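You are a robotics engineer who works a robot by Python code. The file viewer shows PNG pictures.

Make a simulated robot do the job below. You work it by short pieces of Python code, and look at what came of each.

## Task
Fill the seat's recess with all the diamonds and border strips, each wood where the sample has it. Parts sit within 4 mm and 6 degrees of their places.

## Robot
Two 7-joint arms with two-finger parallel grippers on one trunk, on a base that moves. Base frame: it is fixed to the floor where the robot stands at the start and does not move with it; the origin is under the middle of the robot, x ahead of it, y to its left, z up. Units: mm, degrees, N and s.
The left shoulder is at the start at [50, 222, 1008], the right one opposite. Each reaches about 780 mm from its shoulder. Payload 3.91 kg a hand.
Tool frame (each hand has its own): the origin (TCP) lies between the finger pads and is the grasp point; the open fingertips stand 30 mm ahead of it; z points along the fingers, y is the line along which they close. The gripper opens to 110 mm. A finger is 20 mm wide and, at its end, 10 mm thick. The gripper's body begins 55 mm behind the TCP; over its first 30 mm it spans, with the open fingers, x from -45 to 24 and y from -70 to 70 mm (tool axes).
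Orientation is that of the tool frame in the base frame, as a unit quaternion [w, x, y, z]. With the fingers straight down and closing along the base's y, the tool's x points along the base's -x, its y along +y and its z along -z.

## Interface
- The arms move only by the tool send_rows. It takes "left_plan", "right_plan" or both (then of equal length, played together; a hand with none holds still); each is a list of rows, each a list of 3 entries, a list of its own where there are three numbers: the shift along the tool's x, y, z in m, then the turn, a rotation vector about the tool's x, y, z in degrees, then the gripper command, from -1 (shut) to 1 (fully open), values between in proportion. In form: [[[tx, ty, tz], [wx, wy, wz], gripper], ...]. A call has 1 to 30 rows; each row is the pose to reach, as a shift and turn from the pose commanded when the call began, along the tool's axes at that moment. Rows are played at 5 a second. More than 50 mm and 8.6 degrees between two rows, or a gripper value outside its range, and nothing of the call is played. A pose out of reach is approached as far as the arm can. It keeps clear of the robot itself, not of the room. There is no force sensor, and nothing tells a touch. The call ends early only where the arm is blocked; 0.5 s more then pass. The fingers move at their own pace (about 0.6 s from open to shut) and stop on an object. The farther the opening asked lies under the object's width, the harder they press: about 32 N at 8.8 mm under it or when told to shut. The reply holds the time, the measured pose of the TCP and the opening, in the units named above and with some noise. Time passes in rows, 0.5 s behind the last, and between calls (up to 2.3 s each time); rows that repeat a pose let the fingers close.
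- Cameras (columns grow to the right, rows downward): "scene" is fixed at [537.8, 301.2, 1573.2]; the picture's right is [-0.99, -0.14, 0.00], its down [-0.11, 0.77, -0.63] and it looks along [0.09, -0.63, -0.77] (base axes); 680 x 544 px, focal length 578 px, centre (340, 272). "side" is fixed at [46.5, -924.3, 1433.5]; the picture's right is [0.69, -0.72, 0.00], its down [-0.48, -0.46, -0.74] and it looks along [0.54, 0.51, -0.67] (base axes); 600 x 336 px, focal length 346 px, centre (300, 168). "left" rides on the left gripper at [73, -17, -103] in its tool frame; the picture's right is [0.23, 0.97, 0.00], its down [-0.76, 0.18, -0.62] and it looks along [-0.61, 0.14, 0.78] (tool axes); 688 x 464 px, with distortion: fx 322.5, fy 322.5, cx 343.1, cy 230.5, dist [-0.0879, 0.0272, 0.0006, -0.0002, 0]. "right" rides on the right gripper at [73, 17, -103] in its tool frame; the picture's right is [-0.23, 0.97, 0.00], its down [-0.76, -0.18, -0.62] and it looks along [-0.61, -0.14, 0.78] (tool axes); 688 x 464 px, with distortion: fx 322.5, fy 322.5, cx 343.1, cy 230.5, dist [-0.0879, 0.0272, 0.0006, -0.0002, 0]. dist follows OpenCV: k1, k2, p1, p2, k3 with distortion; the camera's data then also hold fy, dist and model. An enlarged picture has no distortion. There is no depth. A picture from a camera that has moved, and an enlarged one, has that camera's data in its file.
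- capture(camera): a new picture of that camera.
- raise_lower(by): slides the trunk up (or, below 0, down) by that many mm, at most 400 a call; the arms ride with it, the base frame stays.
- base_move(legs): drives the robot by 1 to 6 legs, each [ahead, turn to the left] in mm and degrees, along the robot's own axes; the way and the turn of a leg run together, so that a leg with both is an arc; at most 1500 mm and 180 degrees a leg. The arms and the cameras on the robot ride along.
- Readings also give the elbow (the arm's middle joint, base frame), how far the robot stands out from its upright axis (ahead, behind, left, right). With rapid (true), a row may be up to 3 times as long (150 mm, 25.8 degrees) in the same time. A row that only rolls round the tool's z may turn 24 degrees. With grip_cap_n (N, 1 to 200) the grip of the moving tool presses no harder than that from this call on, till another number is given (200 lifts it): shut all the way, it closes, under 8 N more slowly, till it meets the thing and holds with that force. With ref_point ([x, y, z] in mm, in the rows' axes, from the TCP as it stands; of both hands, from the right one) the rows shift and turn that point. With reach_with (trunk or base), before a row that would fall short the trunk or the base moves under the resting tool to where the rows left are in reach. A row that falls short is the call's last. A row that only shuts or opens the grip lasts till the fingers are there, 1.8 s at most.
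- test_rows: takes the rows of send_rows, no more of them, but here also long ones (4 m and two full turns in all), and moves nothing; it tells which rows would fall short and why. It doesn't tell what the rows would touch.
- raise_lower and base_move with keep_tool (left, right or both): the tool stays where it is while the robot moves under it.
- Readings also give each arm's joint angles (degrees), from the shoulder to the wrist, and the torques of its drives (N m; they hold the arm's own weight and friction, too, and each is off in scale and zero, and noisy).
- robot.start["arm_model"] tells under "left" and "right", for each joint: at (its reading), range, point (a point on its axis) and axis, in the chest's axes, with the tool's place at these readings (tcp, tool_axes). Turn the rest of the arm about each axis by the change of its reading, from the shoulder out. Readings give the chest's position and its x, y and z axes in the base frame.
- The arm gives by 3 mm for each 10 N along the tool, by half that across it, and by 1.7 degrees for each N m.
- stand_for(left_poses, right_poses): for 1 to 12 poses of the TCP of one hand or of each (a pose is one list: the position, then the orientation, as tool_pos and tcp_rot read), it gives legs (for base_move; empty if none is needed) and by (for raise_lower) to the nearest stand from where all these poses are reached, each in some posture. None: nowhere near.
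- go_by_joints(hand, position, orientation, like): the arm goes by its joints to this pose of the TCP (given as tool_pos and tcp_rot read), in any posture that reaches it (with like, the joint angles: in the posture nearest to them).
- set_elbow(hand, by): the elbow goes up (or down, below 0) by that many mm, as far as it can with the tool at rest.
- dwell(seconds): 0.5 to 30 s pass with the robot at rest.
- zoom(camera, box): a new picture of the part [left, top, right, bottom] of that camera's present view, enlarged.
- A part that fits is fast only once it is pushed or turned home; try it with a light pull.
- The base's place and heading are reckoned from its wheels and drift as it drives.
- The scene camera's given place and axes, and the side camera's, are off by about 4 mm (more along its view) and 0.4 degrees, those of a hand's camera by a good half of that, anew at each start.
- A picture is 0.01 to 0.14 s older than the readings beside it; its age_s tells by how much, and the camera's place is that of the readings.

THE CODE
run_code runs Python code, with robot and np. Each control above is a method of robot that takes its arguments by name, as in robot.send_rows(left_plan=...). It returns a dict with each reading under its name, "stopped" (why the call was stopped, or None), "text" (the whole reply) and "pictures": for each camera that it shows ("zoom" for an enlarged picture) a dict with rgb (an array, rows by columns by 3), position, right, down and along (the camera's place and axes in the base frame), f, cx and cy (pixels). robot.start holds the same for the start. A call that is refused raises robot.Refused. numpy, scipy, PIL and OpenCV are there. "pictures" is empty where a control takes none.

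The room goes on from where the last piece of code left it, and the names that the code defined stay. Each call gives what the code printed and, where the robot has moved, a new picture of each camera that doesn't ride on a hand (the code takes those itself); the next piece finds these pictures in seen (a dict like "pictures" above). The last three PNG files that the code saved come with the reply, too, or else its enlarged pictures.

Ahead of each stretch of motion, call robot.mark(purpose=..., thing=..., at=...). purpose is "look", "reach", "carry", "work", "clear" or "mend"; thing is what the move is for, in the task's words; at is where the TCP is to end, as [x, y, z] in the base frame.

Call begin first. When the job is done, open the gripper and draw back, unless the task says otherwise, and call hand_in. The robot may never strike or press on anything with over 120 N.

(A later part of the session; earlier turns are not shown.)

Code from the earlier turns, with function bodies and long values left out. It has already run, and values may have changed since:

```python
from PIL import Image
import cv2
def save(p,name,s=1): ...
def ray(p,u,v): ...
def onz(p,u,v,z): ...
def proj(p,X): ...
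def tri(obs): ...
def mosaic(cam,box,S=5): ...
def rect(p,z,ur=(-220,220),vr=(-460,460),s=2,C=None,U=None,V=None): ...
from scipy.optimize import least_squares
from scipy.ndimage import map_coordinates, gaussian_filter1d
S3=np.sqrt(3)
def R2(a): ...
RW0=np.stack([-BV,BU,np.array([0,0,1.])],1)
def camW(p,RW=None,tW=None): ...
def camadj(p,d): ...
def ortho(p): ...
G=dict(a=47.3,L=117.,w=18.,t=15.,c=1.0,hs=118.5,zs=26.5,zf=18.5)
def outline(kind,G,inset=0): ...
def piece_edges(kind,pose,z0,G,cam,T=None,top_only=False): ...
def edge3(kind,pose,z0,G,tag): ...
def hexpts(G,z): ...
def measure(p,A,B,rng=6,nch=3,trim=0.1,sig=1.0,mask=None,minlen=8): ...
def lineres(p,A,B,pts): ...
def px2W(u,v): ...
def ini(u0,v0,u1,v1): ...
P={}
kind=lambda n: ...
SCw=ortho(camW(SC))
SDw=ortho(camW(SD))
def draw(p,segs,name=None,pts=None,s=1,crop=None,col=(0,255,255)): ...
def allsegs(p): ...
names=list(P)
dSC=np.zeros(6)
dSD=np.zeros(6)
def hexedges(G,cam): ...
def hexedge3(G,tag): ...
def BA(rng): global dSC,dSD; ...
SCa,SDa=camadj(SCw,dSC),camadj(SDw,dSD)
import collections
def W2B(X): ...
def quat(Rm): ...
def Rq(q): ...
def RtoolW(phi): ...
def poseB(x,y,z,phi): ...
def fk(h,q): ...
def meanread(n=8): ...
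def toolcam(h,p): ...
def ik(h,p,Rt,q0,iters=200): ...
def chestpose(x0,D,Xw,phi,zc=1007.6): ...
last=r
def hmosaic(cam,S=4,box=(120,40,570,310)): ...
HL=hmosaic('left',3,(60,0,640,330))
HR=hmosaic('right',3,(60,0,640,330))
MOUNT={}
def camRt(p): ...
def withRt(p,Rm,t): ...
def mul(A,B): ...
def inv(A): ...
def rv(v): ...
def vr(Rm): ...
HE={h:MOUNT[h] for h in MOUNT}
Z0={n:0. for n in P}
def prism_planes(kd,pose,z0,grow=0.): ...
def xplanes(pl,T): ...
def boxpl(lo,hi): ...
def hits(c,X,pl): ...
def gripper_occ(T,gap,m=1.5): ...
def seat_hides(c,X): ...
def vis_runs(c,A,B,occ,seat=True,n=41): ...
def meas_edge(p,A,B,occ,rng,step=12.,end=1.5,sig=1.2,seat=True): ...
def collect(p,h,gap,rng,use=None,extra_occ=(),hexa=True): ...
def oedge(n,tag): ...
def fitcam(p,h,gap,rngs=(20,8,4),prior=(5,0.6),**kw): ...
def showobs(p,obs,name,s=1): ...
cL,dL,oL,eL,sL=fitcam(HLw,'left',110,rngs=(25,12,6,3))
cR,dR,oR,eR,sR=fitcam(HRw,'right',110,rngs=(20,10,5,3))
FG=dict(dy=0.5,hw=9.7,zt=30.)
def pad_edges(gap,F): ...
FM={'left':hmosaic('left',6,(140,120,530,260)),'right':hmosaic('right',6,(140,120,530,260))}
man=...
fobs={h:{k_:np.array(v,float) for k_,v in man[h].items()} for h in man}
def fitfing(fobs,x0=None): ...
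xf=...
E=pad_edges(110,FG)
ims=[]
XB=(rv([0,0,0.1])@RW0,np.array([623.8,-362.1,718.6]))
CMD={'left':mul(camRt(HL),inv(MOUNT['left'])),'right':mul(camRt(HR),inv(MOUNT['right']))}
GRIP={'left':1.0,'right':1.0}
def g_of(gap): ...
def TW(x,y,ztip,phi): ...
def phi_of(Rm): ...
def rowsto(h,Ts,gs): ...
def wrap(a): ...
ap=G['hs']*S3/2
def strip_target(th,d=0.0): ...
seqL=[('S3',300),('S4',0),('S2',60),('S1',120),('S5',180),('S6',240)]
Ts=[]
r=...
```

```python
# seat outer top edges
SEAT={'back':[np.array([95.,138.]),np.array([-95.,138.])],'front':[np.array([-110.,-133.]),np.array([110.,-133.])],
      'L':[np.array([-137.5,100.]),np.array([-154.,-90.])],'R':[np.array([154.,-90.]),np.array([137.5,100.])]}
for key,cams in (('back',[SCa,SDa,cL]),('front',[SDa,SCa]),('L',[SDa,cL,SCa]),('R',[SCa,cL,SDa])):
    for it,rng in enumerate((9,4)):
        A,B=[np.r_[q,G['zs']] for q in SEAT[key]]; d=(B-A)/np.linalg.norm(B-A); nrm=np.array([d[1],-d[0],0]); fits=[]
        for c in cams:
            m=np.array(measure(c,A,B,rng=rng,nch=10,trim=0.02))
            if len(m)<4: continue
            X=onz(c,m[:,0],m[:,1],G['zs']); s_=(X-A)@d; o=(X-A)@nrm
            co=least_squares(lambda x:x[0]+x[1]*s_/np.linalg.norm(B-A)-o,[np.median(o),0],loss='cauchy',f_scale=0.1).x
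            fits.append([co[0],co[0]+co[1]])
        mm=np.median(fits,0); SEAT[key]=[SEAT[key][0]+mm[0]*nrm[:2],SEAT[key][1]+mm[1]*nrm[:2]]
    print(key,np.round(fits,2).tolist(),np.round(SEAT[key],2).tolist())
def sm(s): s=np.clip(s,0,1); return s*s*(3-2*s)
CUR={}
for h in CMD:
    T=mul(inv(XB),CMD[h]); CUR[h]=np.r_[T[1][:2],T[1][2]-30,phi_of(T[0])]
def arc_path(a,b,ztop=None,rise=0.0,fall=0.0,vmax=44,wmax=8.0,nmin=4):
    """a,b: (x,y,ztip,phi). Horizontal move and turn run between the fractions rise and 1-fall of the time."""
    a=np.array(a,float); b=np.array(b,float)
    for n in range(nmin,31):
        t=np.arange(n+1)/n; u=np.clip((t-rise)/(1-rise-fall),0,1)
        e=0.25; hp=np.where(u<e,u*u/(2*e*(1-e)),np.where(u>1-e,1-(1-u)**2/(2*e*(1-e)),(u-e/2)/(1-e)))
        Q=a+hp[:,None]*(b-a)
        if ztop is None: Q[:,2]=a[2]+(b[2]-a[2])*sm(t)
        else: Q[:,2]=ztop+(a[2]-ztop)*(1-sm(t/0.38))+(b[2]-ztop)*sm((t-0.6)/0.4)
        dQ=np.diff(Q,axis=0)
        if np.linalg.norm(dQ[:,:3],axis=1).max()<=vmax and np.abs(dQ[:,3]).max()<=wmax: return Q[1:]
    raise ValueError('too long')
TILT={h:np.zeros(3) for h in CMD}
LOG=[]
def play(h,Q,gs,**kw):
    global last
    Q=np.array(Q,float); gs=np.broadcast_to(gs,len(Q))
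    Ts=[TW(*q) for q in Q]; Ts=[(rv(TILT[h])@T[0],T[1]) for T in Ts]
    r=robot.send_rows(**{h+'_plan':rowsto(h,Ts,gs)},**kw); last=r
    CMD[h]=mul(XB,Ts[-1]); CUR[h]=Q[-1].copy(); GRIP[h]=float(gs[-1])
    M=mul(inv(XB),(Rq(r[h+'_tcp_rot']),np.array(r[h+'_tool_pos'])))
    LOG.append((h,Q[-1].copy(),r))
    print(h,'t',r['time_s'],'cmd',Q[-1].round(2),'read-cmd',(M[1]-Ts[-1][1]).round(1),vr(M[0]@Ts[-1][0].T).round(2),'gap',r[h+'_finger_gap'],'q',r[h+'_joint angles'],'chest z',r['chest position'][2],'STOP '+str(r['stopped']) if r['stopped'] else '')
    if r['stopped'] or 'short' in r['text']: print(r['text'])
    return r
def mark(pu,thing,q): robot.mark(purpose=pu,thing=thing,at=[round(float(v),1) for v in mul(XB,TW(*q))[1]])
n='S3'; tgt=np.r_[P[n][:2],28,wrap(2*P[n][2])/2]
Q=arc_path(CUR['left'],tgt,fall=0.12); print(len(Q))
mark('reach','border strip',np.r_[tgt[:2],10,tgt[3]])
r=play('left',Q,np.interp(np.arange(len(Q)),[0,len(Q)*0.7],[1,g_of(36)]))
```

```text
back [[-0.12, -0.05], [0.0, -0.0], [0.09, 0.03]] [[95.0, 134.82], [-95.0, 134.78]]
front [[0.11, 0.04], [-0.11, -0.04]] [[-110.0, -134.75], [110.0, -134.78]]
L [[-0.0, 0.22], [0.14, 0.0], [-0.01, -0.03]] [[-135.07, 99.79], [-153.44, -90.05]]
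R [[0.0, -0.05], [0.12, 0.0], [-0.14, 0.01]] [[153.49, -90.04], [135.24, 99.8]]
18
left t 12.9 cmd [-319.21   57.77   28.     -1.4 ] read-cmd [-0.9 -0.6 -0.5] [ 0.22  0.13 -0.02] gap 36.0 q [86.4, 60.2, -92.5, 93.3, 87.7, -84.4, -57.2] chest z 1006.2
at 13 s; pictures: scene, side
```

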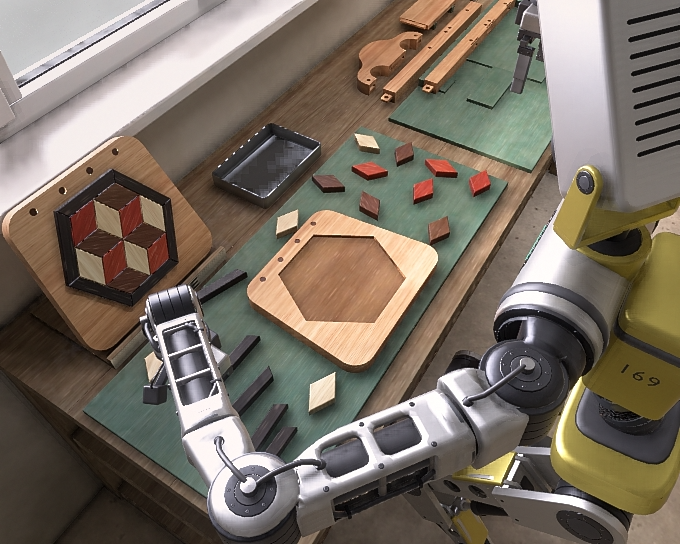

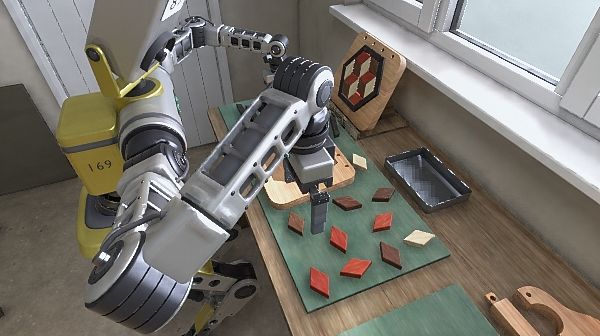

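```python
_oedge0=oedge
def oedge(n,tag):
    if n is None and tag[0]=='O': return tuple(np.r_[q,G['zs']] for q in SEAT[tag[1]])
    return _oedge0(n,tag)
_collect0=collect
def collect(p,h,gap,rng,use=None,extra_occ=(),hexa=True):
    obs=_collect0(p,h,gap,rng,use,extra_occ,hexa)
    T=mul(camRt(p),inv(HE[h])); occ=gripper_occ(T,gap)+list(extra_occ)+[prism_planes(kind(n),P[n],Z0[n],0.7) for n in P if Z0[n] is not None]
    for key in SEAT:
        a,b=oedge(None,('O',key)); m=meas_edge(p,a,b,occ,rng)
        if len(m): obs.append((None,('O',key),m))
    return obs
VIEWS=[]
def look(h,S=3,box=(60,0,640,330),rngs=(14,6,3),name='o1.png',**kw):
    robot.capture(camera=h)
    m=hmosaic(h,S,box); gap=last[h+'_finger_gap']
    TB=mul(camRt(m),inv(MOUNT[h]))
    p0=withRt(m,*mul(mul(inv(XB),TB),HE[h]))
    c,d,obs,e,sd=fitcam(p0,h,gap,rngs=rngs,prior=(2,0.25),**kw)
    T=mul(camRt(c),inv(HE[h])); Tc=mul(inv(XB),CMD[h])
    print('fit d',d.round(2),'res',round(e,2),'sd',sd.round(2),'spread',m['spread'])
    print('tool(tip)',(T[1]+T[0][:,2]*30).round(2),'phi',round(phi_of(T[0]),2),'vis-cmd',(T[1]-Tc[1]).round(2),vr(T[0]@Tc[0].T).round(2))
    V=dict(h=h,cam=c,TB=TB,cmd=CMD[h],gap=gap,obs=obs,T=T,r=last,P={k_:v.copy() for k_,v in P.items()},Z0=dict(Z0)); VIEWS.append(V)
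    if name:
        sg=[oedge(n,t) for n,t,_ in obs]+[(T[0]@a+T[1],T[0]@b+T[1]) for a,b in pad_edges(gap,FG).values()]
        draw(c,sg,name,pts=np.vstack([o[2] for o in obs]))
    return V
V=look('left')
```

```text
fit d [ 2.   -0.17  1.8  -0.1   0.4  -0.17] res 0.8 sd [0.38 0.23 0.22 0.06 0.13 0.06] spread [0. 0. 0.]
tool(tip) [-318.52   57.45   28.77] phi -1.52 vis-cmd [ 0.96 -0.36  0.77] [ 0.07  0.5  -0.12]
at 13 s; pictures: o1.png
```

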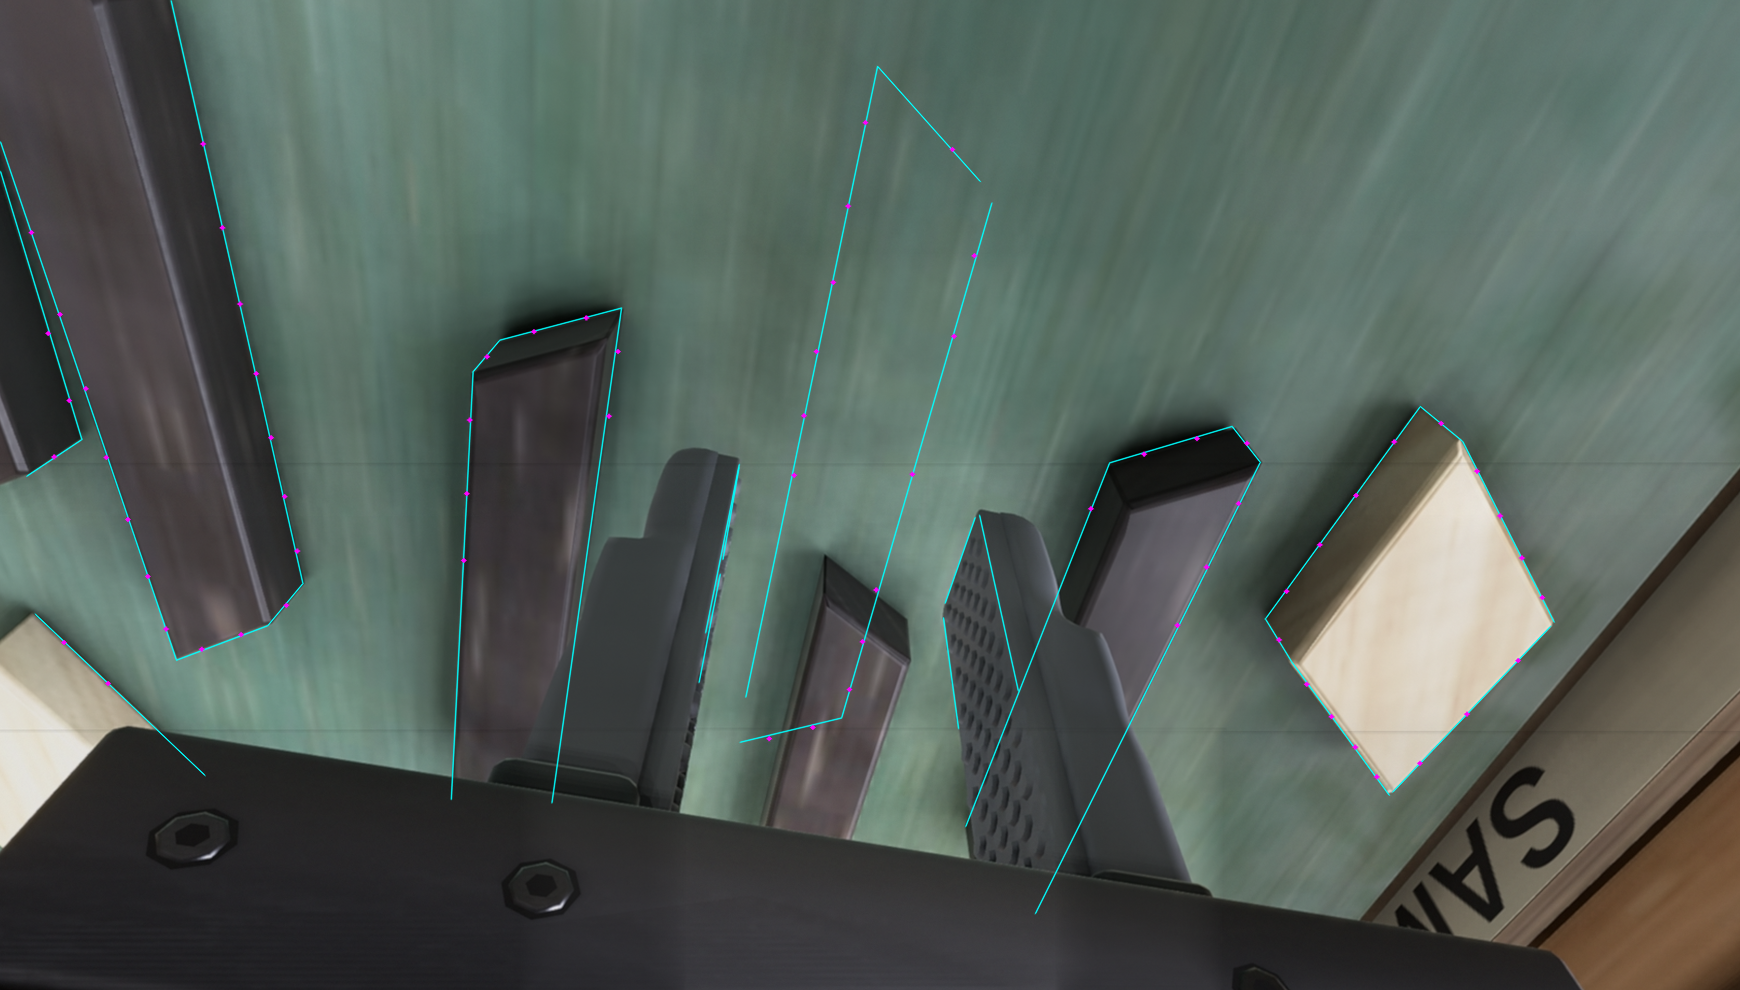

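```python
def fzoom(cam,box):
    z=robot.zoom(camera=cam,box=box)['pictures']['zoom']; base=SCa if cam=='scene' else SDa
    return withRt(z,*camRt(base))
z=fzoom('scene',[130,290,370,500]); draw(z,allsegs(z),'z1.png',s=2)
z=fzoom('side',[220,80,340,150]); draw(z,allsegs(z),'z2.png',s=2)
c=V['cam']; print(onz(c,np.array([825,907.]),np.array([555,620.]),0).round(1))
```

```text
[[-298.5   57.2    0. ]
 [-287.    76.3    0. ]]
at 13 s; pictures: z1.png, z2.png
```

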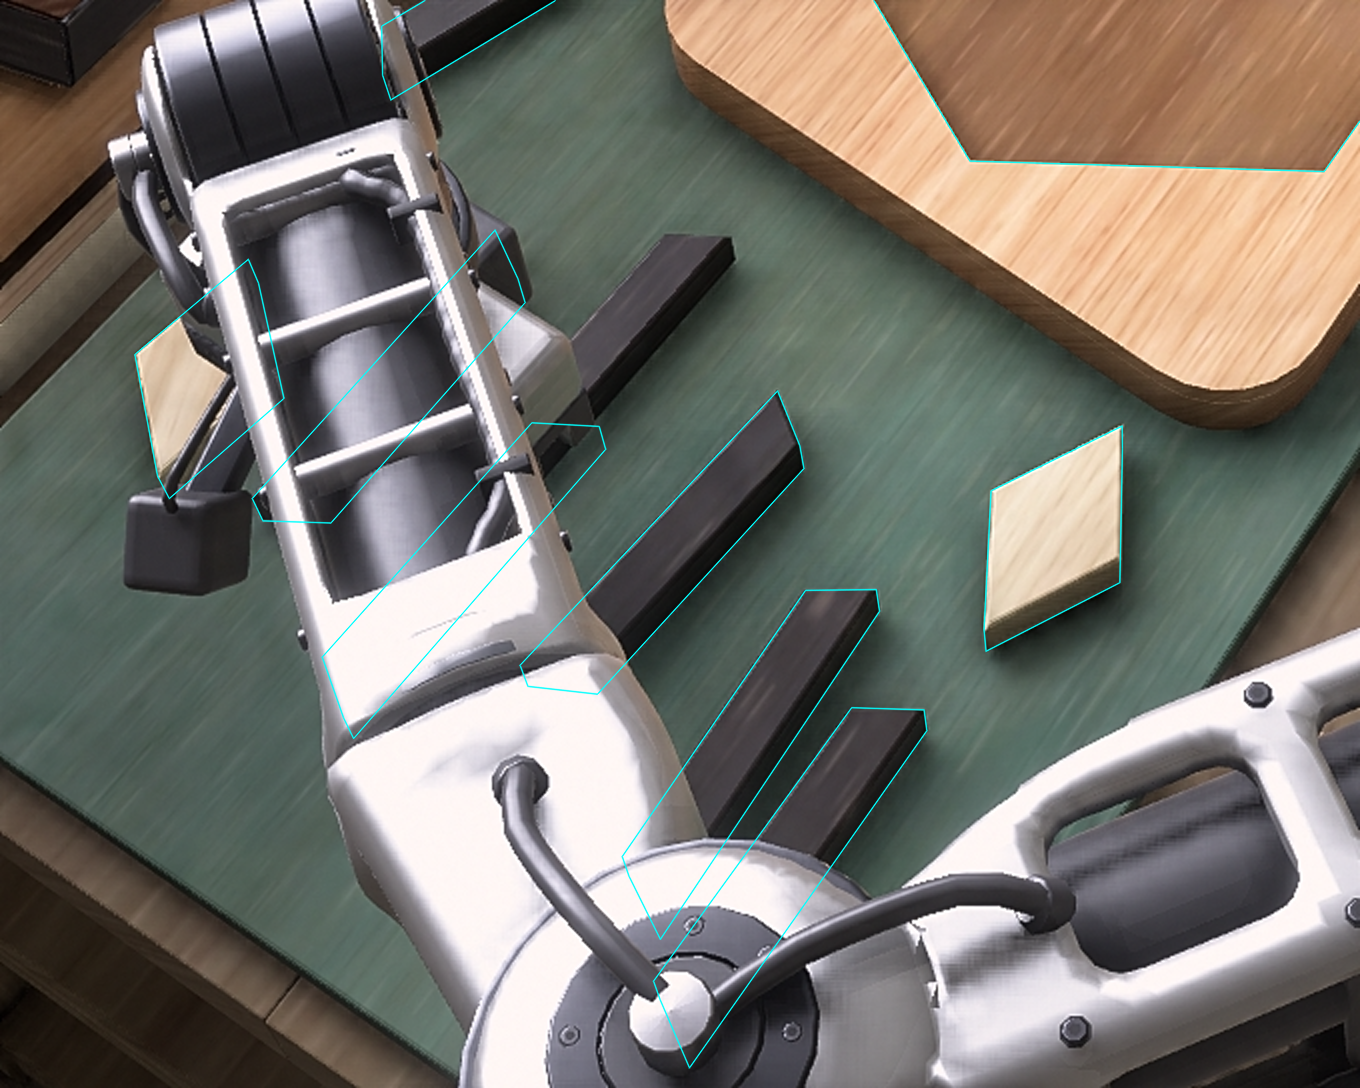

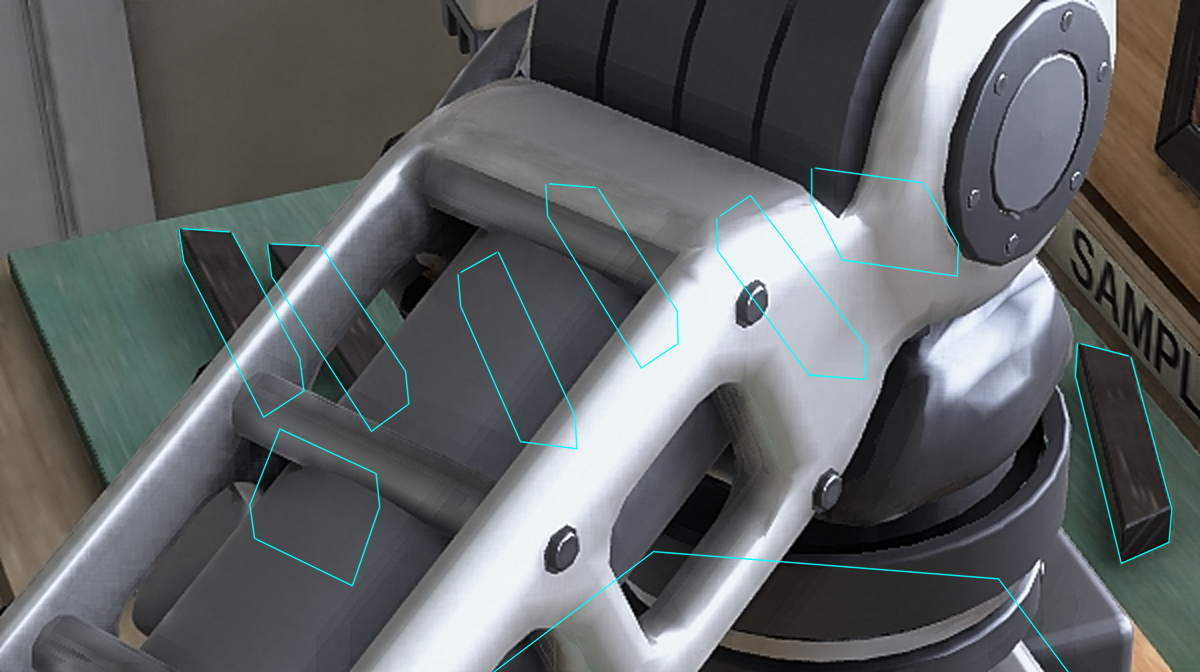

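```python
P['S3']=np.array([-239.5,65.3,178.6])
def refit(V,rngs=(8,4,3),name='o1.png',**kw):
    h=V['h']; p0=withRt(V['cam'],*mul(mul(inv(XB),V['TB']),HE[h]))
    c,d,obs,e,sd=fitcam(p0,h,V['gap'],rngs=rngs,prior=(2,0.25),**kw)
    T=mul(camRt(c),inv(HE[h])); Tc=mul(inv(XB),V['cmd'])
    print('fit d',d.round(2),'res',round(e,2),'sd',sd.round(2))
    print('tool(tip)',(T[1]+T[0][:,2]*30).round(2),'phi',round(phi_of(T[0]),2),'vis-cmd',(T[1]-Tc[1]).round(2),vr(T[0]@Tc[0].T).round(2))
    V.update(cam=c,obs=obs,T=T,P={k_:v.copy() for k_,v in P.items()},Z0=dict(Z0))
    if name:
        sg=[oedge(n,t) for n,t,_ in obs]+[(T[0]@a+T[1],T[0]@b+T[1]) for a,b in pad_edges(V['gap'],FG).values()]
        draw(c,sg,name,pts=np.vstack([o[2] for o in obs]))
def fitpiece(n,V,rngs=(14,6,3),extra_occ=()):
    c=V['cam']
    for rng in rngs:
        obs=[o for o in collect(c,V['h'],V['gap'],rng,use=[n],hexa=False,extra_occ=extra_occ) if o[0]==n]
        x0=P[n].copy()
        s=least_squares(lambda x:np.concatenate([lineres(c,*edge3(kind(n),x,Z0[n],G,t),m) for _,t,m in obs]+[(x-x0)/5]),x0,loss='cauchy',f_scale=max(1,rng/4))
        P[n]=s.x
    print(n,P[n].round(2),'res',np.median(np.abs(s.fun[:-3])).round(2),len(s.fun)-3,np.sqrt(np.diag(np.linalg.inv(s.jac.T@s.jac))).round(2))
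refit(V,rngs=(14,6,3),use=[n for n in P if n!='S3'],name=None)
fitpiece('S3',V)
refit(V,rngs=(14,6,3))
for n,t,m in V['obs']: print(n,t,lineres(V['cam'],*oedge(n,t),m).round(1))
zz=robot.zoom(camera='left',box=[200,90,315,168])['pictures']['zoom']; zz=withRt(zz,*camRt(V['cam']))
draw(zz,[oedge(n,t) for n,t,_ in V['obs']],'z1.png',s=2)
```

```text
fit d [ 1.75 -0.67  1.58 -0.    0.29 -0.11] res 0.7 sd [0.41 0.41 0.28 0.08 0.15 0.07]
tool(tip) [-318.52   57.25   28.71] phi -1.46 vis-cmd [ 0.9  -0.6   0.71] [ 0.16  0.4  -0.06]
S3 [-239.92   66.56  180.54] res 1.19 12 [0.33 0.2  0.33]
fit d [ 1.79 -0.51  1.63 -0.03  0.31 -0.12] res 0.74 sd [0.41 0.37 0.26 0.08 0.15 0.06]
tool(tip) [-318.52   57.32   28.73] phi -1.47 vis-cmd [ 0.91 -0.52  0.73] [ 0.13  0.41 -0.07]
C1 ('t', 0) [0.1 0.1 0.1]
C1 ('s', 1) [ 0.7  0.3 -0.3 -0.7]
C1 ('b', 2) [ 0.7 -0.1 -0.  -0.7]
C1 ('s', 3) [ 1.1  0.2 -1.1 -0.8]
C1 ('v', 2) [-0.3]
C1 ('v', 3) [-0.7]
C2 ('b', 1) [-0.2 -0.8]
S2 ('s', 0) [-1.8 -1.9 -1.7]
S2 ('b', 1) [-1.3 -1.2]
S2 ('b', 2) [1.]
S2 ('v', 1) [-1.]
S3 ('b', 0) [-0.5  1.5 -1.7 -0.2]
S3 ('s', 2) [-2.3 -1.  -2.5 -0.9]
S3 ('b', 3) [-0.8  0.5]
S3 ('v', 3) [-2.1]
S4 ('b', 0) [2.2 2. ]
S4 ('b', 1) [-0.6 -0.5]
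S4 ('s', 2) [ 1.4  0.5 -0. ]
S4 ('v', 2) [-0.7]
S5 ('s', 0) [-0.3 -0.9 -1.5  1.2  0.7  0.2 -0.2]
S5 ('s', 1) [-1.1 -0.9]
S5 ('b', 2) [ 1.6  1.2  1.   0.6  0.2 -0.2 -0.6]
S5 ('v', 2) [-1.3]
S6 ('b', 2) [-0.7 -1.3]
S6 ('v', 2) [0.5]
at 13 s; pictures: o1.png, z1.png
```

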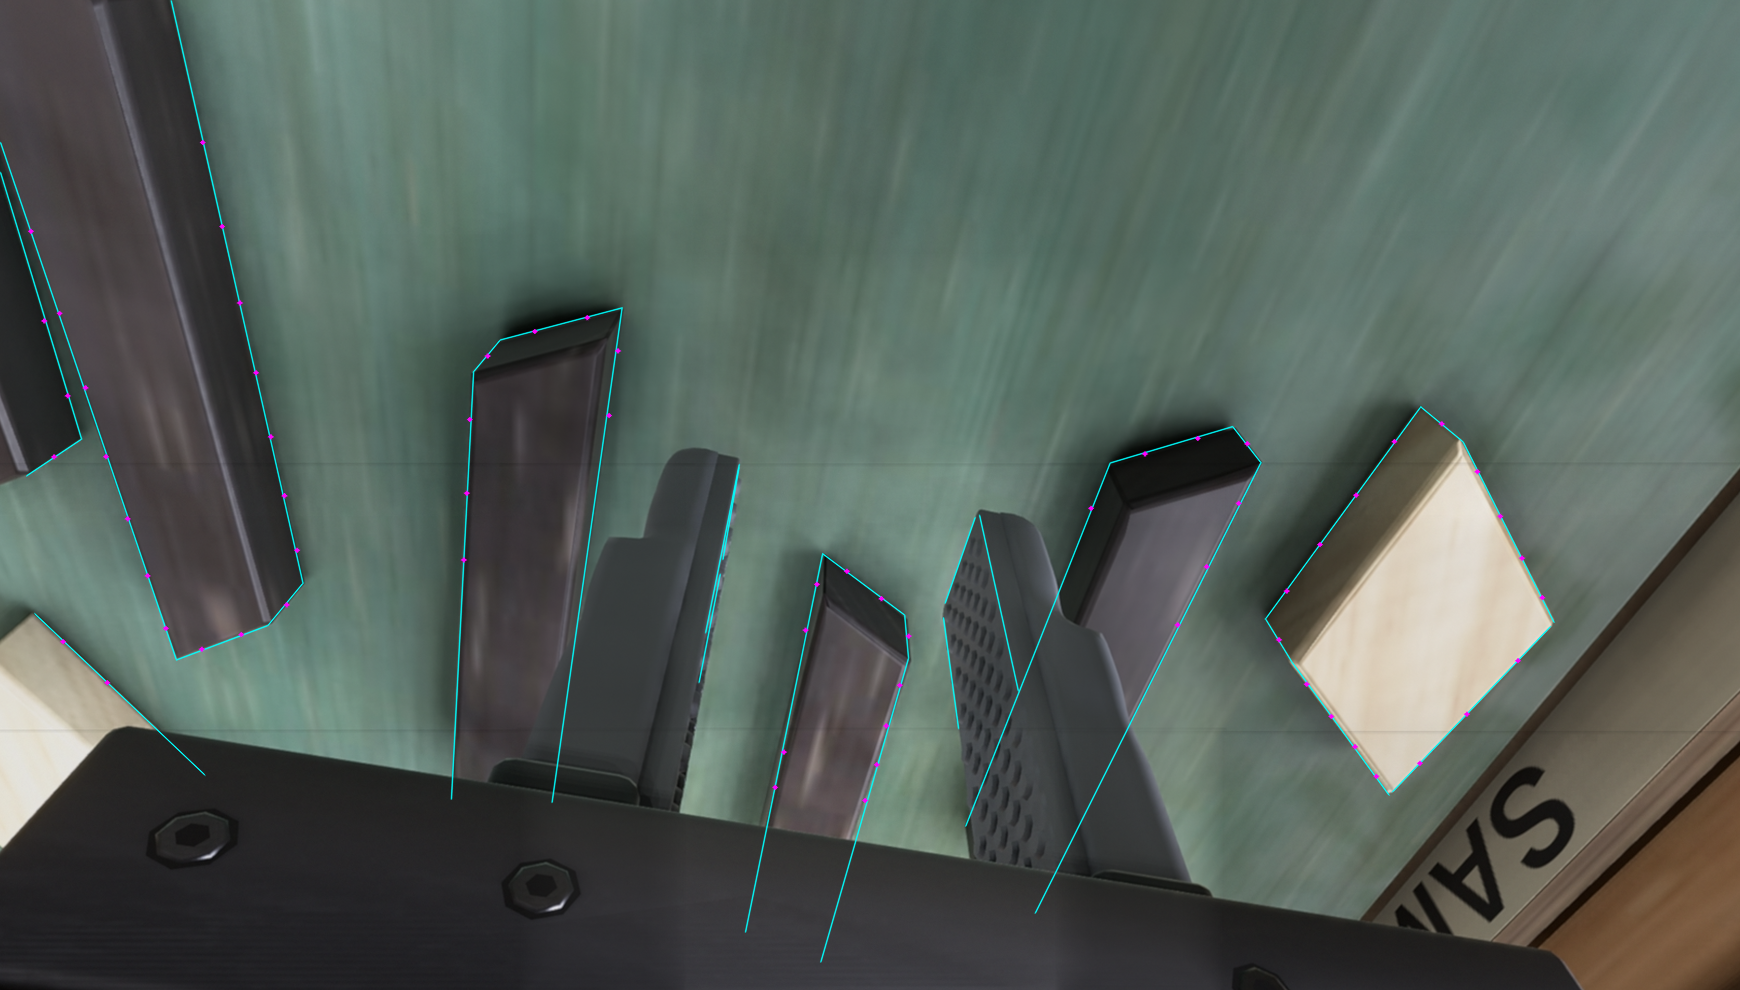

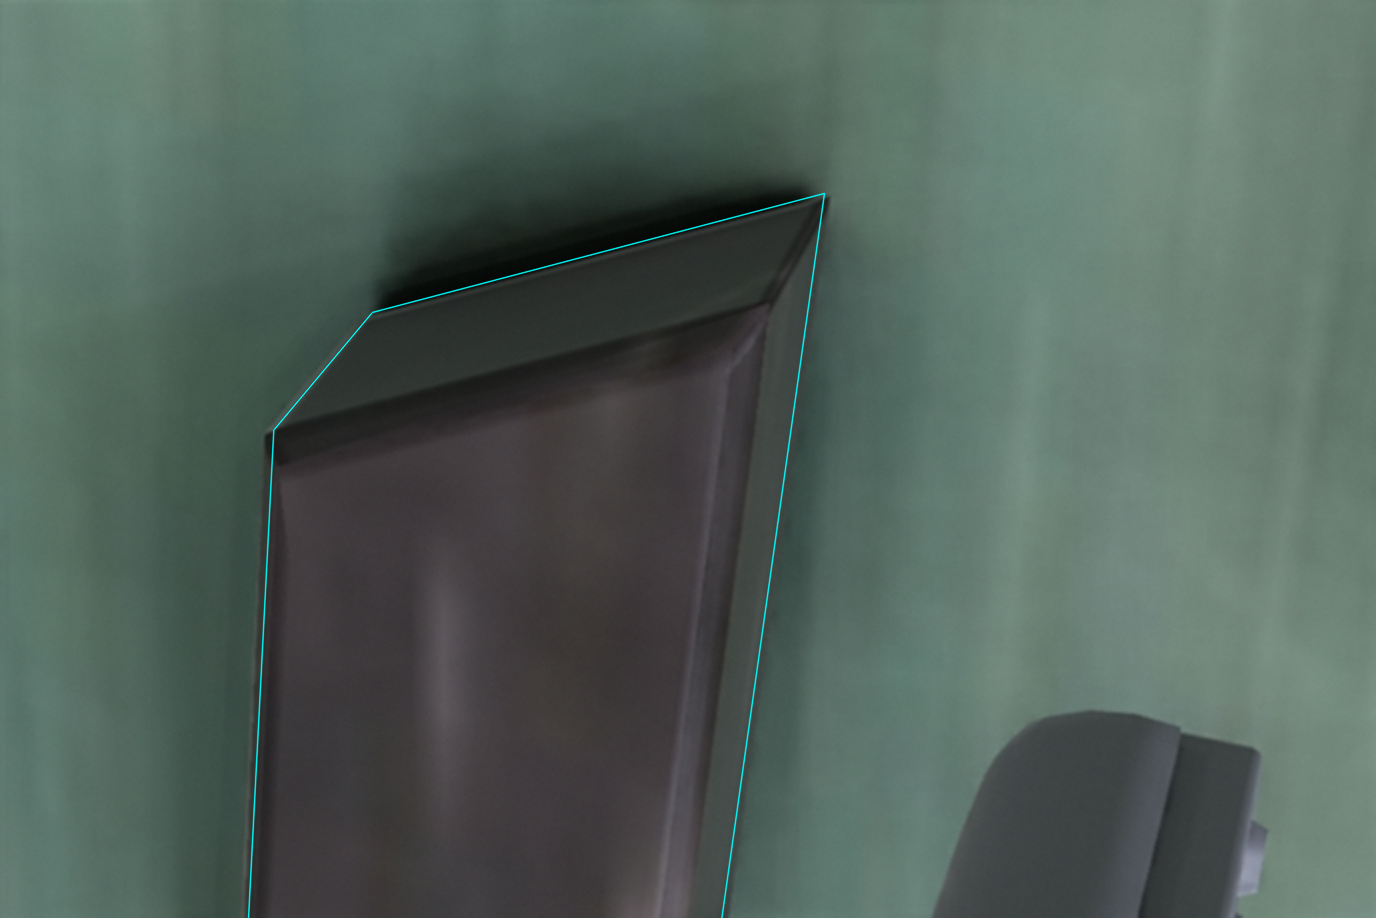

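```python
FM_=np.array([[0.577,0.577,0.577],[2.0,-2.0,0],[-1.0,-1.0,2.0]])
def measure(p,A,B,rng=6,nch=3,trim=0.1,sig=1.0,mask=None,minlen=8):
    if (A-p['position'])@p['along']<10 or (B-p['position'])@p['along']<10: return []
    a,b=proj(p,np.array([A,B])); d=b-a; Ln=np.linalg.norm(d)
    if Ln<minlen: return []
    d/=Ln; n=np.array([-d[1],d[0]]); out=[]
    img=p['rgb']; Hh,Ww=img.shape[:2]
    nch=int(max(1,min(nch,Ln//15)))
    ed=np.linspace(trim,1-trim,nch+1)*Ln; off=np.arange(-rng-9,rng+9.01,0.25)
    for c in range(nch):
        s=np.linspace(ed[c],ed[c+1],int(min(60,max(4,ed[c+1]-ed[c]))))
        Q=a+s[:,None,None]*d+off[None,:,None]*n-0.5
        if Q[...,0].min()<1 or Q[...,1].min()<1 or Q[...,0].max()>Ww-2 or Q[...,1].max()>Hh-2: continue
        pr=cv2.remap(img,Q[...,0].astype(np.float32),Q[...,1].astype(np.float32),cv2.INTER_LINEAR).astype(float).mean(0)@FM_.T
        gv=gaussian_filter1d(pr,sig*4,axis=0,order=1,mode='nearest')*4
        gv=gv-0.7*gaussian_filter1d(pr,sig*4*4,axis=0,order=1,mode='nearest')*4   # take out shadow ramps
        g=np.linalg.norm(gv,axis=1)
        g2=g*np.exp(-0.5*(off/(1.2*rng))**2); g2[np.abs(off)>rng]=0
        i=int(np.argmax(g2))
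        while 0<i<len(g)-1 and (g[i+1]>g[i] or g[i-1]>g[i]): i+=1 if g[i+1]>g[i] else -1
        if i<=0 or i>=len(g)-1 or abs(off[i])>rng or g[i]<1.2: continue
        o=off[i]+0.25*0.5*(g[i-1]-g[i+1])/(g[i-1]-2*g[i]+g[i+1]-1e-9)
        q=a+s.mean()*d+o*n; out.append((q[0],q[1],g[i]))
    return out
P0={k_:v.copy() for k_,v in P.items()}; P0['S3']=np.array([-319.21,57.77,178.6]); S3new=np.array([-239.9,66.2,179.2])
def BA2(rng):
    global dSC,dSD,S3new,cL,cR
    cams=[camadj(SCw,dSC),camadj(SDw,dSD),cL,cR,V['cam']]; obs=[]
    for ci,c in enumerate(cams):
        P.update({k_:v.copy() for k_,v in P0.items()})
        if ci==4: P['S3']=S3new.copy()
        if ci<2:
            HE['far']=(np.eye(3),np.array([0,0,5000.])); o=collect(c,'far',110,rng*0.6)
        else: o=collect(c,['left','right','left'][ci-2],[110,110,36][ci-2],rng*(1.3 if ci==4 else 0.7))
        obs+=[(ci,('S3n' if (ci==4 and n=='S3') else n),t,m) for n,t,m in o]
    gk=['a','L','w','t','hs','zs','c']; nn=names+['S3n']
    x0=np.r_[dSC,dSD,np.zeros(18),[G[k_] for k_ in gk],np.concatenate([P0[n] for n in names]),S3new]
    def f(x,split=False):
        cs=[camadj(SCw,x[:6]),camadj(SDw,x[6:12])]+[camadj(cams[i],x[6*i:6*i+6]) for i in (2,3,4)]
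        g=dict(G); g.update(zip(gk,x[30:37])); pp=dict(zip(nn,x[37:].reshape(-1,3))); r=[]
        for ci,n,tag,m in obs:
            if n is None and tag[0]=='O': a,b=[np.r_[q,g['zs']] for q in SEAT[tag[1]]]; w=0.3
            else: a,b=hexedge3(g,tag) if n is None else edge3(kind(n),pp[n],0,g,tag); w=1
            r.append(w*lineres(cs[ci],a,b,m)/(0.3 if ci<4 else 0.5)*np.minimum(1,m[:,2]/5))
        if split: return [(o,lineres(cs[o[0]],*edge3(kind(o[1]),pp[o[1]],0,g,o[2]),o[3])) for o in obs if o[1]]
        r+= [x[:3]/4,x[3:6]/0.4,x[6:9]/4,x[9:12]/0.4,x[12:30]/3]
        return np.concatenate(r)
    s=least_squares(f,x0,loss='cauchy',max_nfev=10); x=s.x
    dSC,dSD=x[:6],x[6:12]; cL,cR,V['cam']=[camadj(cams[i],x[6*i:6*i+6]) for i in (2,3,4)]
    G.update(zip(gk,x[30:37])); pp=x[37:].reshape(-1,3); P0.update(zip(names,pp[:-1])); S3new=pp[-1]
    print(len(s.fun),np.median(np.abs(s.fun)).round(3),{k_:round(float(v),2) for k_,v in G.items()},S3new.round(2),x[12:30].round(2))
    return f(x,True)
G['c']=1.3; G['w']=19.1
for rng in (5,4,3): rs=BA2(rng)
P.update({k_:v.copy() for k_,v in P0.items()}); P['S3']=S3new.copy()
SCa,SDa=camadj(SCw,dSC),camadj(SDw,dSD)
st=collections.defaultdict(list)
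for o,e in rs: st[(o[0],kind(o[1]),o[2][0])]+=list(e)
for k_ in sorted(st): print(k_,len(st[k_]),np.median(st[k_]).round(2),np.std(st[k_]).round(2))
refit(V,rngs=(5,3))
```

```text
1443 0.522 {'a': 47.18, 'L': 117.65, 'w': 18.98, 't': 15.83, 'c': 1.22, 'hs': 118.96, 'zs': 24.73, 'zf': 17.07} [-239.89   66.19  179.21] [-0.01  0.02 -0.06 -0.01 -0.    0.   -0.01  0.03 -0.03  0.01 -0.   -0.
  0.01  0.01 -0.03  0.    0.    0.01]
1445 0.461 {'a': 47.18, 'L': 117.65, 'w': 18.98, 't': 15.83, 'c': 1.22, 'hs': 118.96, 'zs': 24.73, 'zf': 17.07} [-239.89   66.19  179.21] [ 0.    0.   -0.   -0.   -0.    0.    0.   -0.   -0.   -0.02 -0.    0.
  0.    0.   -0.    0.    0.    0.  ]
1439 0.311 {'a': 47.22, 'L': 117.83, 'w': 19.11, 't': 16.83, 'c': 2.39, 'hs': 118.96, 'zs': 24.67, 'zf': 17.07} [-238.84   62.91  181.89] [ 0.11  0.45 -0.06 -0.06  0.02 -0.01  0.46 -0.08 -0.42  0.02  0.06  0.01
 -0.72  0.05 -0.7   0.02 -0.28 -0.02]
(0, 'D', 'b') 89 0.02 0.37
(0, 'D', 's') 79 0.02 0.29
(0, 'D', 't') 12 0.08 0.05
(0, 'D', 'v') 24 -0.01 0.65
(0, 'S', 'b') 64 -0.05 0.17
(0, 'S', 's') 68 -0.16 0.61
(0, 'S', 'v') 12 -0.04 0.2
(1, 'D', 'b') 84 -0.08 0.37
(1, 'D', 's') 92 -0.05 0.33
(1, 'D', 't') 6 0.19 0.21
(1, 'D', 'v') 23 -0.11 0.3
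(1, 'S', 'b') 68 0.06 0.18
(1, 'S', 's') 50 -0.08 0.4
(1, 'S', 't') 6 -0.14 0.27
(1, 'S', 'v') 12 0.14 0.15
(2, 'D', 'b') 36 -0.05 0.24
(2, 'D', 's') 31 -0.22 0.27
(2, 'D', 't') 2 0.22 0.04
(2, 'D', 'v') 9 0.07 0.37
(2, 'S', 'b') 50 0.01 0.54
(2, 'S', 's') 41 0.12 0.42
(2, 'S', 't') 1 -0.05 0.0
(2, 'S', 'v') 7 0.19 0.15
(3, 'D', 'b') 55 0.01 0.23
(3, 'D', 's') 51 0.01 0.14
(3, 'D', 'v') 14 -0.02 0.2
(4, 'D', 'b') 6 0.06 0.3
(4, 'D', 's') 8 -0.05 0.31
(4, 'D', 't') 3 0.09 0.07
(4, 'D', 'v') 2 0.23 0.84
(4, 'S', 'b') 21 0.14 10.47
(4, 'S', 's') 19 0.45 8.71
(4, 'S', 'v') 5 -0.46 10.52
fit d [ 0.68  0.5   1.53 -0.31  0.06 -0.05] res 0.57 sd [0.61 0.53 0.4  0.14 0.22 0.06]
tool(tip) [-319.07   57.77   28.88] phi -1.39 vis-cmd [0.23 0.08 0.88] [-0.15  0.16  0.01]
at 13 s; pictures: o1.png
```

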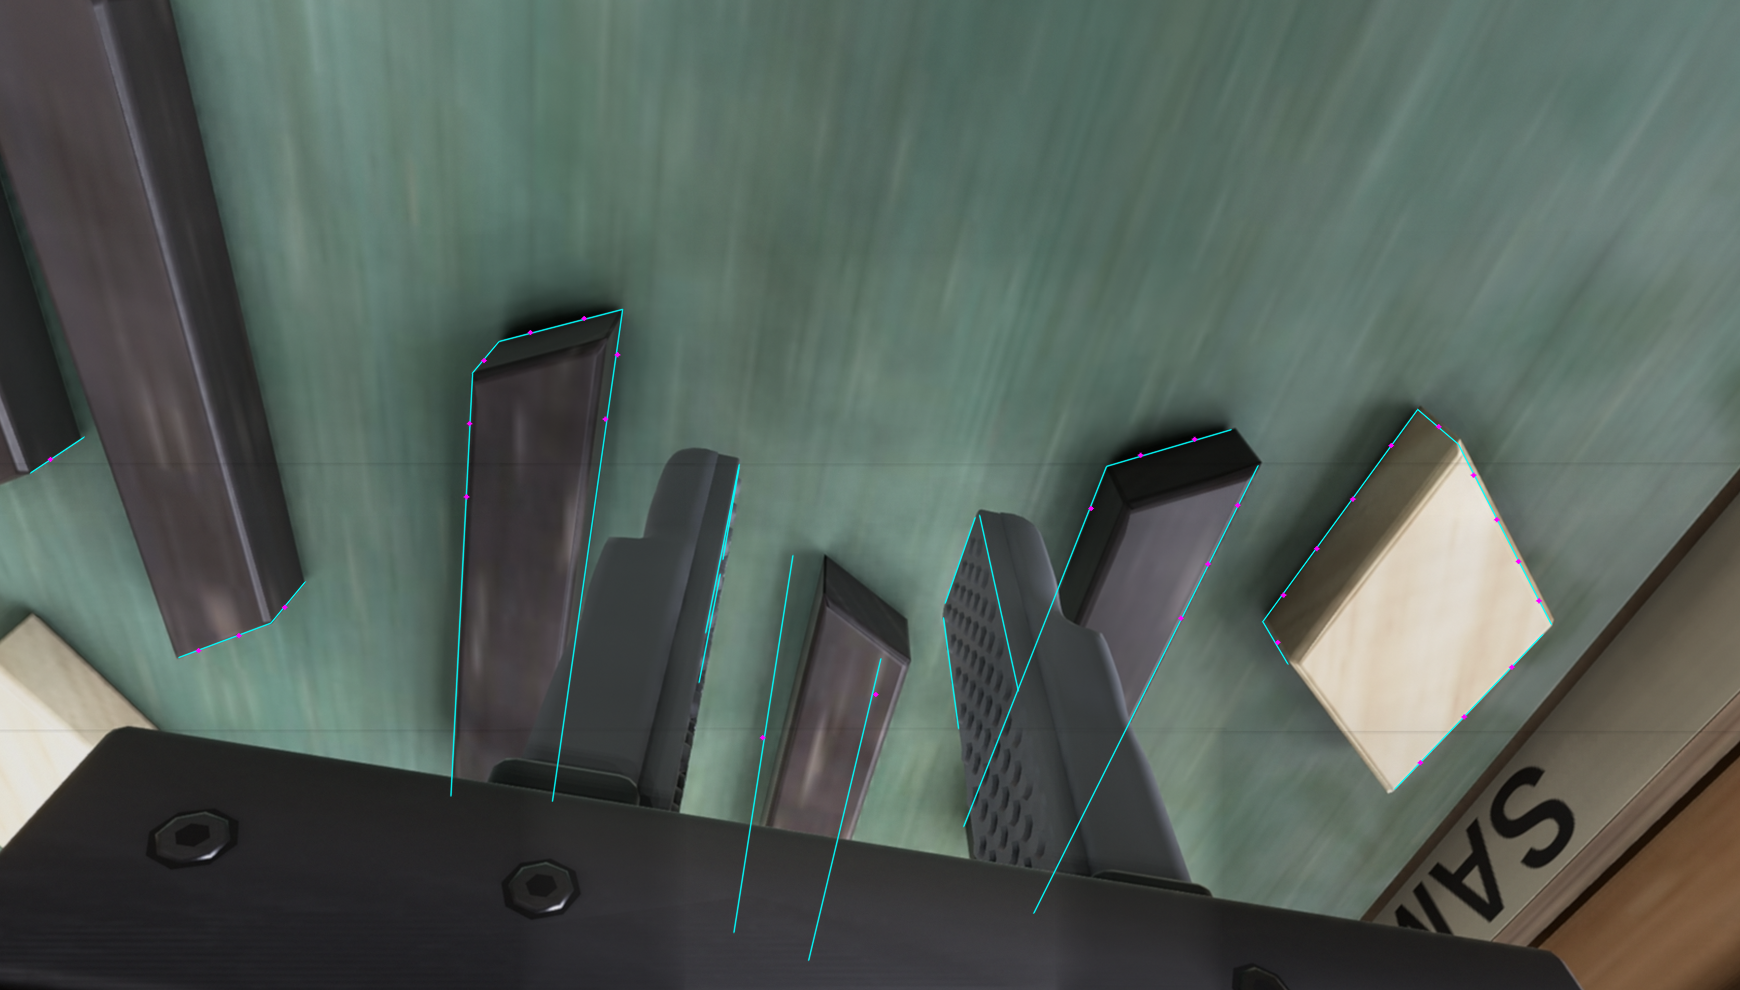

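```python
class Sol: pass
def gn(f,x0,npri,scale=1.0,it=8,eps=1e-3):
    x=np.array(x0,float)
    for i in range(it):
        r=f(x)
        if i%3==0: J=np.stack([(f(x+eps*e)-r)/eps for e in np.eye(len(x))],1)
        w=1/(1+(r/(scale*(2 if i<2 else 1)))**2)
        if npri: w[-npri:]=1
        Hs=J.T@(J*w[:,None])+1e-6*np.eye(len(x)); x=x-np.linalg.solve(Hs,J.T@(w*r))
    s=Sol(); s.x=x; s.fun=f(x); s.sd=np.sqrt(np.diag(np.linalg.inv(Hs))); return s
def wgt(m): return np.minimum(1,m[:,2]/5)
def fitcam(p,h,gap,rngs=(20,8,4),prior=(5,0.6),d0=None,**kw):
    d=np.zeros(6) if d0 is None else d0
    for rng in rngs:
        obs=collect(camadj(p,d),h,gap,rng,**kw); E=[oedge(n,t) for n,t,m in obs]
        def f(x):
            c=camadj(p,x); return np.concatenate([lineres(c,a,b,o[2])*wgt(o[2])/0.6 for (a,b),o in zip(E,obs)]+[x[:3]/prior[0],x[3:]/prior[1]])
        s=gn(f,d,6,scale=max(1.5,rng/2.5)); d=s.x
    return camadj(p,d),d,obs,np.median(np.abs(s.fun[:-6]))*0.6,s.sd
def fitpiece(n,V,rngs=(14,6,3),extra_occ=()):
    c=V['cam']
    for rng in rngs:
        obs=[o for o in collect(c,V['h'],V['gap'],rng,use=[n],hexa=False,extra_occ=extra_occ) if o[0]==n]
        x0=P[n].copy()
        s=gn(lambda x:np.concatenate([lineres(c,*edge3(kind(n),x,Z0[n],G,t),m)*wgt(m)/0.6 for _,t,m in obs]+[(x-x0)/3]),x0,3,scale=max(1.5,rng/2.5))
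        P[n]=s.x
    print(n,P[n].round(2),'res',np.median(np.abs(s.fun[:-3])).round(2),len(s.fun)-3,s.sd.round(2))
G.update(t=16.,c=1.45)
P0.update(S5=np.array([-319.34,-53.98,182.75]),S6=np.array([-343.39,-86.01,180.16]),S4=np.array([-279.47,1.93,-4.64]),S2=np.array([-279.5,113.64,0.04]),C1=np.array([-310.63,169.3,22.6]),C2=np.array([-212.96,-95.06,1.3]),S1=np.array([-133.02,188.37,162.09]),S3=np.array([-319.21,57.77,178.6]))
S3new=np.array([-239.9,66.2,179.2]); P.update({k_:v.copy() for k_,v in P0.items()}); P['S3']=S3new.copy()
refit(V,rngs=(14,6,3),name=None)
def BA2(rng):
    global dSC,dSD,S3new,cL,cR
    cams=[camadj(SCw,dSC),camadj(SDw,dSD),cL,cR,V['cam']]; obs=[]
    for ci,c in enumerate(cams):
        P.update({k_:v.copy() for k_,v in P0.items()})
        if ci==4: P['S3']=S3new.copy()
        if ci<2: o=collect(c,'far',110,rng*0.6)
        else: o=collect(c,['left','right','left'][ci-2],[110,110,36][ci-2],rng*(1.3 if ci==4 else 0.7))
        obs+=[(ci,('S3n' if (ci==4 and n=='S3') else n),t,m) for n,t,m in o]
    gk=['a','L','w','t','hs','zs','c']; nn=names+['S3n']
    x0=np.r_[dSC,dSD,np.zeros(18),[G[k_] for k_ in gk],np.concatenate([P0[n] for n in names]),S3new]
    def f(x,split=False):
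        cs=[camadj(SCw,x[:6]),camadj(SDw,x[6:12])]+[camadj(cams[i],x[6*i:6*i+6]) for i in (2,3,4)]
        g=dict(G); g.update(zip(gk,x[30:37])); pp=dict(zip(nn,x[37:].reshape(-1,3))); r=[]
        for ci,n,tag,m in obs:
            if n is None and tag[0]=='O': a,b=[np.r_[q,g['zs']] for q in SEAT[tag[1]]]; w=0.3
            else: a,b=hexedge3(g,tag) if n is None else edge3(kind(n),pp[n],0,g,tag); w=1
            r.append(w*lineres(cs[ci],a,b,m)/(0.3 if ci<4 else 0.5)*wgt(m))
        if split: return [(o,lineres(cs[o[0]],*edge3(kind(o[1]),pp[o[1]],0,g,o[2]),o[3])) for o in obs if o[1]]
        r+= [x[:3]/4,x[3:6]/0.4,x[6:9]/4,x[9:12]/0.4,x[12:30]/3,[(g['t']-16)/0.03]]
        return np.concatenate(r)
    s=gn(f,x0,31,scale=1.5,it=6); x=s.x
    dSC,dSD=x[:6],x[6:12]; cL,cR,V['cam']=[camadj(cams[i],x[6*i:6*i+6]) for i in (2,3,4)]
    G.update(zip(gk,x[30:37])); pp=x[37:].reshape(-1,3); P0.update(zip(names,pp[:-1])); S3new=pp[-1]
    print(len(s.fun),np.median(np.abs(s.fun)).round(3),{k_:round(float(v),2) for k_,v in G.items()},S3new.round(2),x[12:30].round(2))
    return f(x,True)
for rng in (5,3): rs=BA2(rng)
P.update({k_:v.copy() for k_,v in P0.items()}); P['S3']=S3new.copy()
SCa,SDa=camadj(SCw,dSC),camadj(SDw,dSD)
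st=collections.defaultdict(list)
for o,e in rs: st[(o[0],kind(o[1]),o[2][0])]+=list(e)
for k_ in sorted(st): print(k_,len(st[k_]),np.median(st[k_]).round(2),np.std(st[k_]).round(2))
refit(V,rngs=(14,6,3)); print({n:P[n].round(1).tolist() for n in P})
```

```text
fit d [ 0.98 -0.58  1.06 -0.    0.03 -0.13] res 0.59 sd [0.21 0.16 0.12 0.04 0.08 0.03]
tool(tip) [-318.69   57.32   28.52] phi -1.47 vis-cmd [ 0.6  -0.53  0.52] [ 0.16  0.14 -0.07]
1444 0.328 {'a': 47.19, 'L': 117.81, 'w': 19.08, 't': 16.01, 'c': 1.51, 'hs': 118.96, 'zs': 24.68, 'zf': 17.07} [-239.79   66.92  180.5 ] [ 0.01  0.07  0.03 -0.01  0.    0.    0.01 -0.02 -0.09  0.01  0.    0.
  0.11  0.09 -0.12 -0.02  0.01  0.02]
1442 0.331 {'a': 47.19, 'L': 117.82, 'w': 19.08, 't': 16.01, 'c': 1.5, 'hs': 118.96, 'zs': 24.68, 'zf': 17.07} [-239.79   66.95  180.53] [-0.   -0.06 -0.02  0.01 -0.    0.   -0.01  0.    0.01 -0.   -0.   -0.
 -0.12 -0.07 -0.08  0.02 -0.04  0.  ]
(0, 'D', 'b') 91 0.05 0.37
(0, 'D', 's') 80 0.01 0.3
(0, 'D', 't') 12 0.23 0.07
(0, 'D', 'v') 24 -0.01 0.31
(0, 'S', 'b') 64 -0.06 0.2
(0, 'S', 's') 66 -0.15 0.48
(0, 'S', 'v') 12 -0.06 0.25
(1, 'D', 'b') 84 -0.1 0.36
(1, 'D', 's') 92 -0.07 0.31
(1, 'D', 't') 6 0.35 0.11
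(1, 'D', 'v') 24 -0.07 0.45
(1, 'S', 'b') 68 0.08 0.2
(1, 'S', 's') 51 -0.1 0.41
(1, 'S', 't') 6 0.02 0.22
(1, 'S', 'v') 12 0.17 0.16
(2, 'D', 'b') 35 -0.06 0.23
(2, 'D', 's') 31 -0.23 0.24
(2, 'D', 't') 2 0.29 0.04
(2, 'D', 'v') 9 -0.03 0.38
(2, 'S', 'b') 50 0.02 0.53
(2, 'S', 's') 41 0.12 0.42
(2, 'S', 't') 1 -0.03 0.0
(2, 'S', 'v') 7 0.21 0.17
(3, 'D', 'b') 55 0.01 0.22
(3, 'D', 's') 51 0.03 0.13
(3, 'D', 'v') 14 -0.03 0.16
(4, 'D', 'b') 6 0.14 0.34
(4, 'D', 's') 8 -0.03 0.33
(4, 'D', 't') 3 0.22 0.03
(4, 'D', 'v') 2 0.25 0.93
(4, 'S', 'b') 22 0.2 0.83
(4, 'S', 's') 18 0.03 1.29
(4, 'S', 'v') 5 -0.38 0.27
fit d [ 0.94 -0.57  0.83  0.   -0.02 -0.1 ] res 0.35 sd [0.19 0.14 0.12 0.03 0.07 0.02]
tool(tip) [-318.63   57.38   28.36] phi -1.45 vis-cmd [ 0.63 -0.48  0.36] [ 0.17  0.09 -0.05]
{'C1': [-310.8, 169.3, 22.9], 'C2': [-212.9, -95.1, 1.3], 'C3': [68.4, 173.0, 2.0], 'C4': [377.2, 167.5, 77.3], 'B1': [214.6, 168.6, 95.6], 'B2': [203.9, 58.4, 54.1], 'B3': [390.2, 75.7, 4.7], 'B4': [215.6, -96.0, 1.6], 'R1': [298.0, 113.3, 110.3], 'R2': [302.4, -17.0, -2.4], 'R3': [390.2, -17.0, 87.5], 'R4': [390.2, -109.8, 5.5], 'S1': [-133.3, 188.6, 161.9], 'S2': [-279.4, 113.7, 0.2], 'S3': [-239.8, 66.9, 180.5], 'S4': [-279.4, 2.1, -4.6], 'S5': [-319.4, -53.8, 182.8], 'S6': [-343.5, -86.0, 180.2]}
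at 13 s; pictures: o1.png
```

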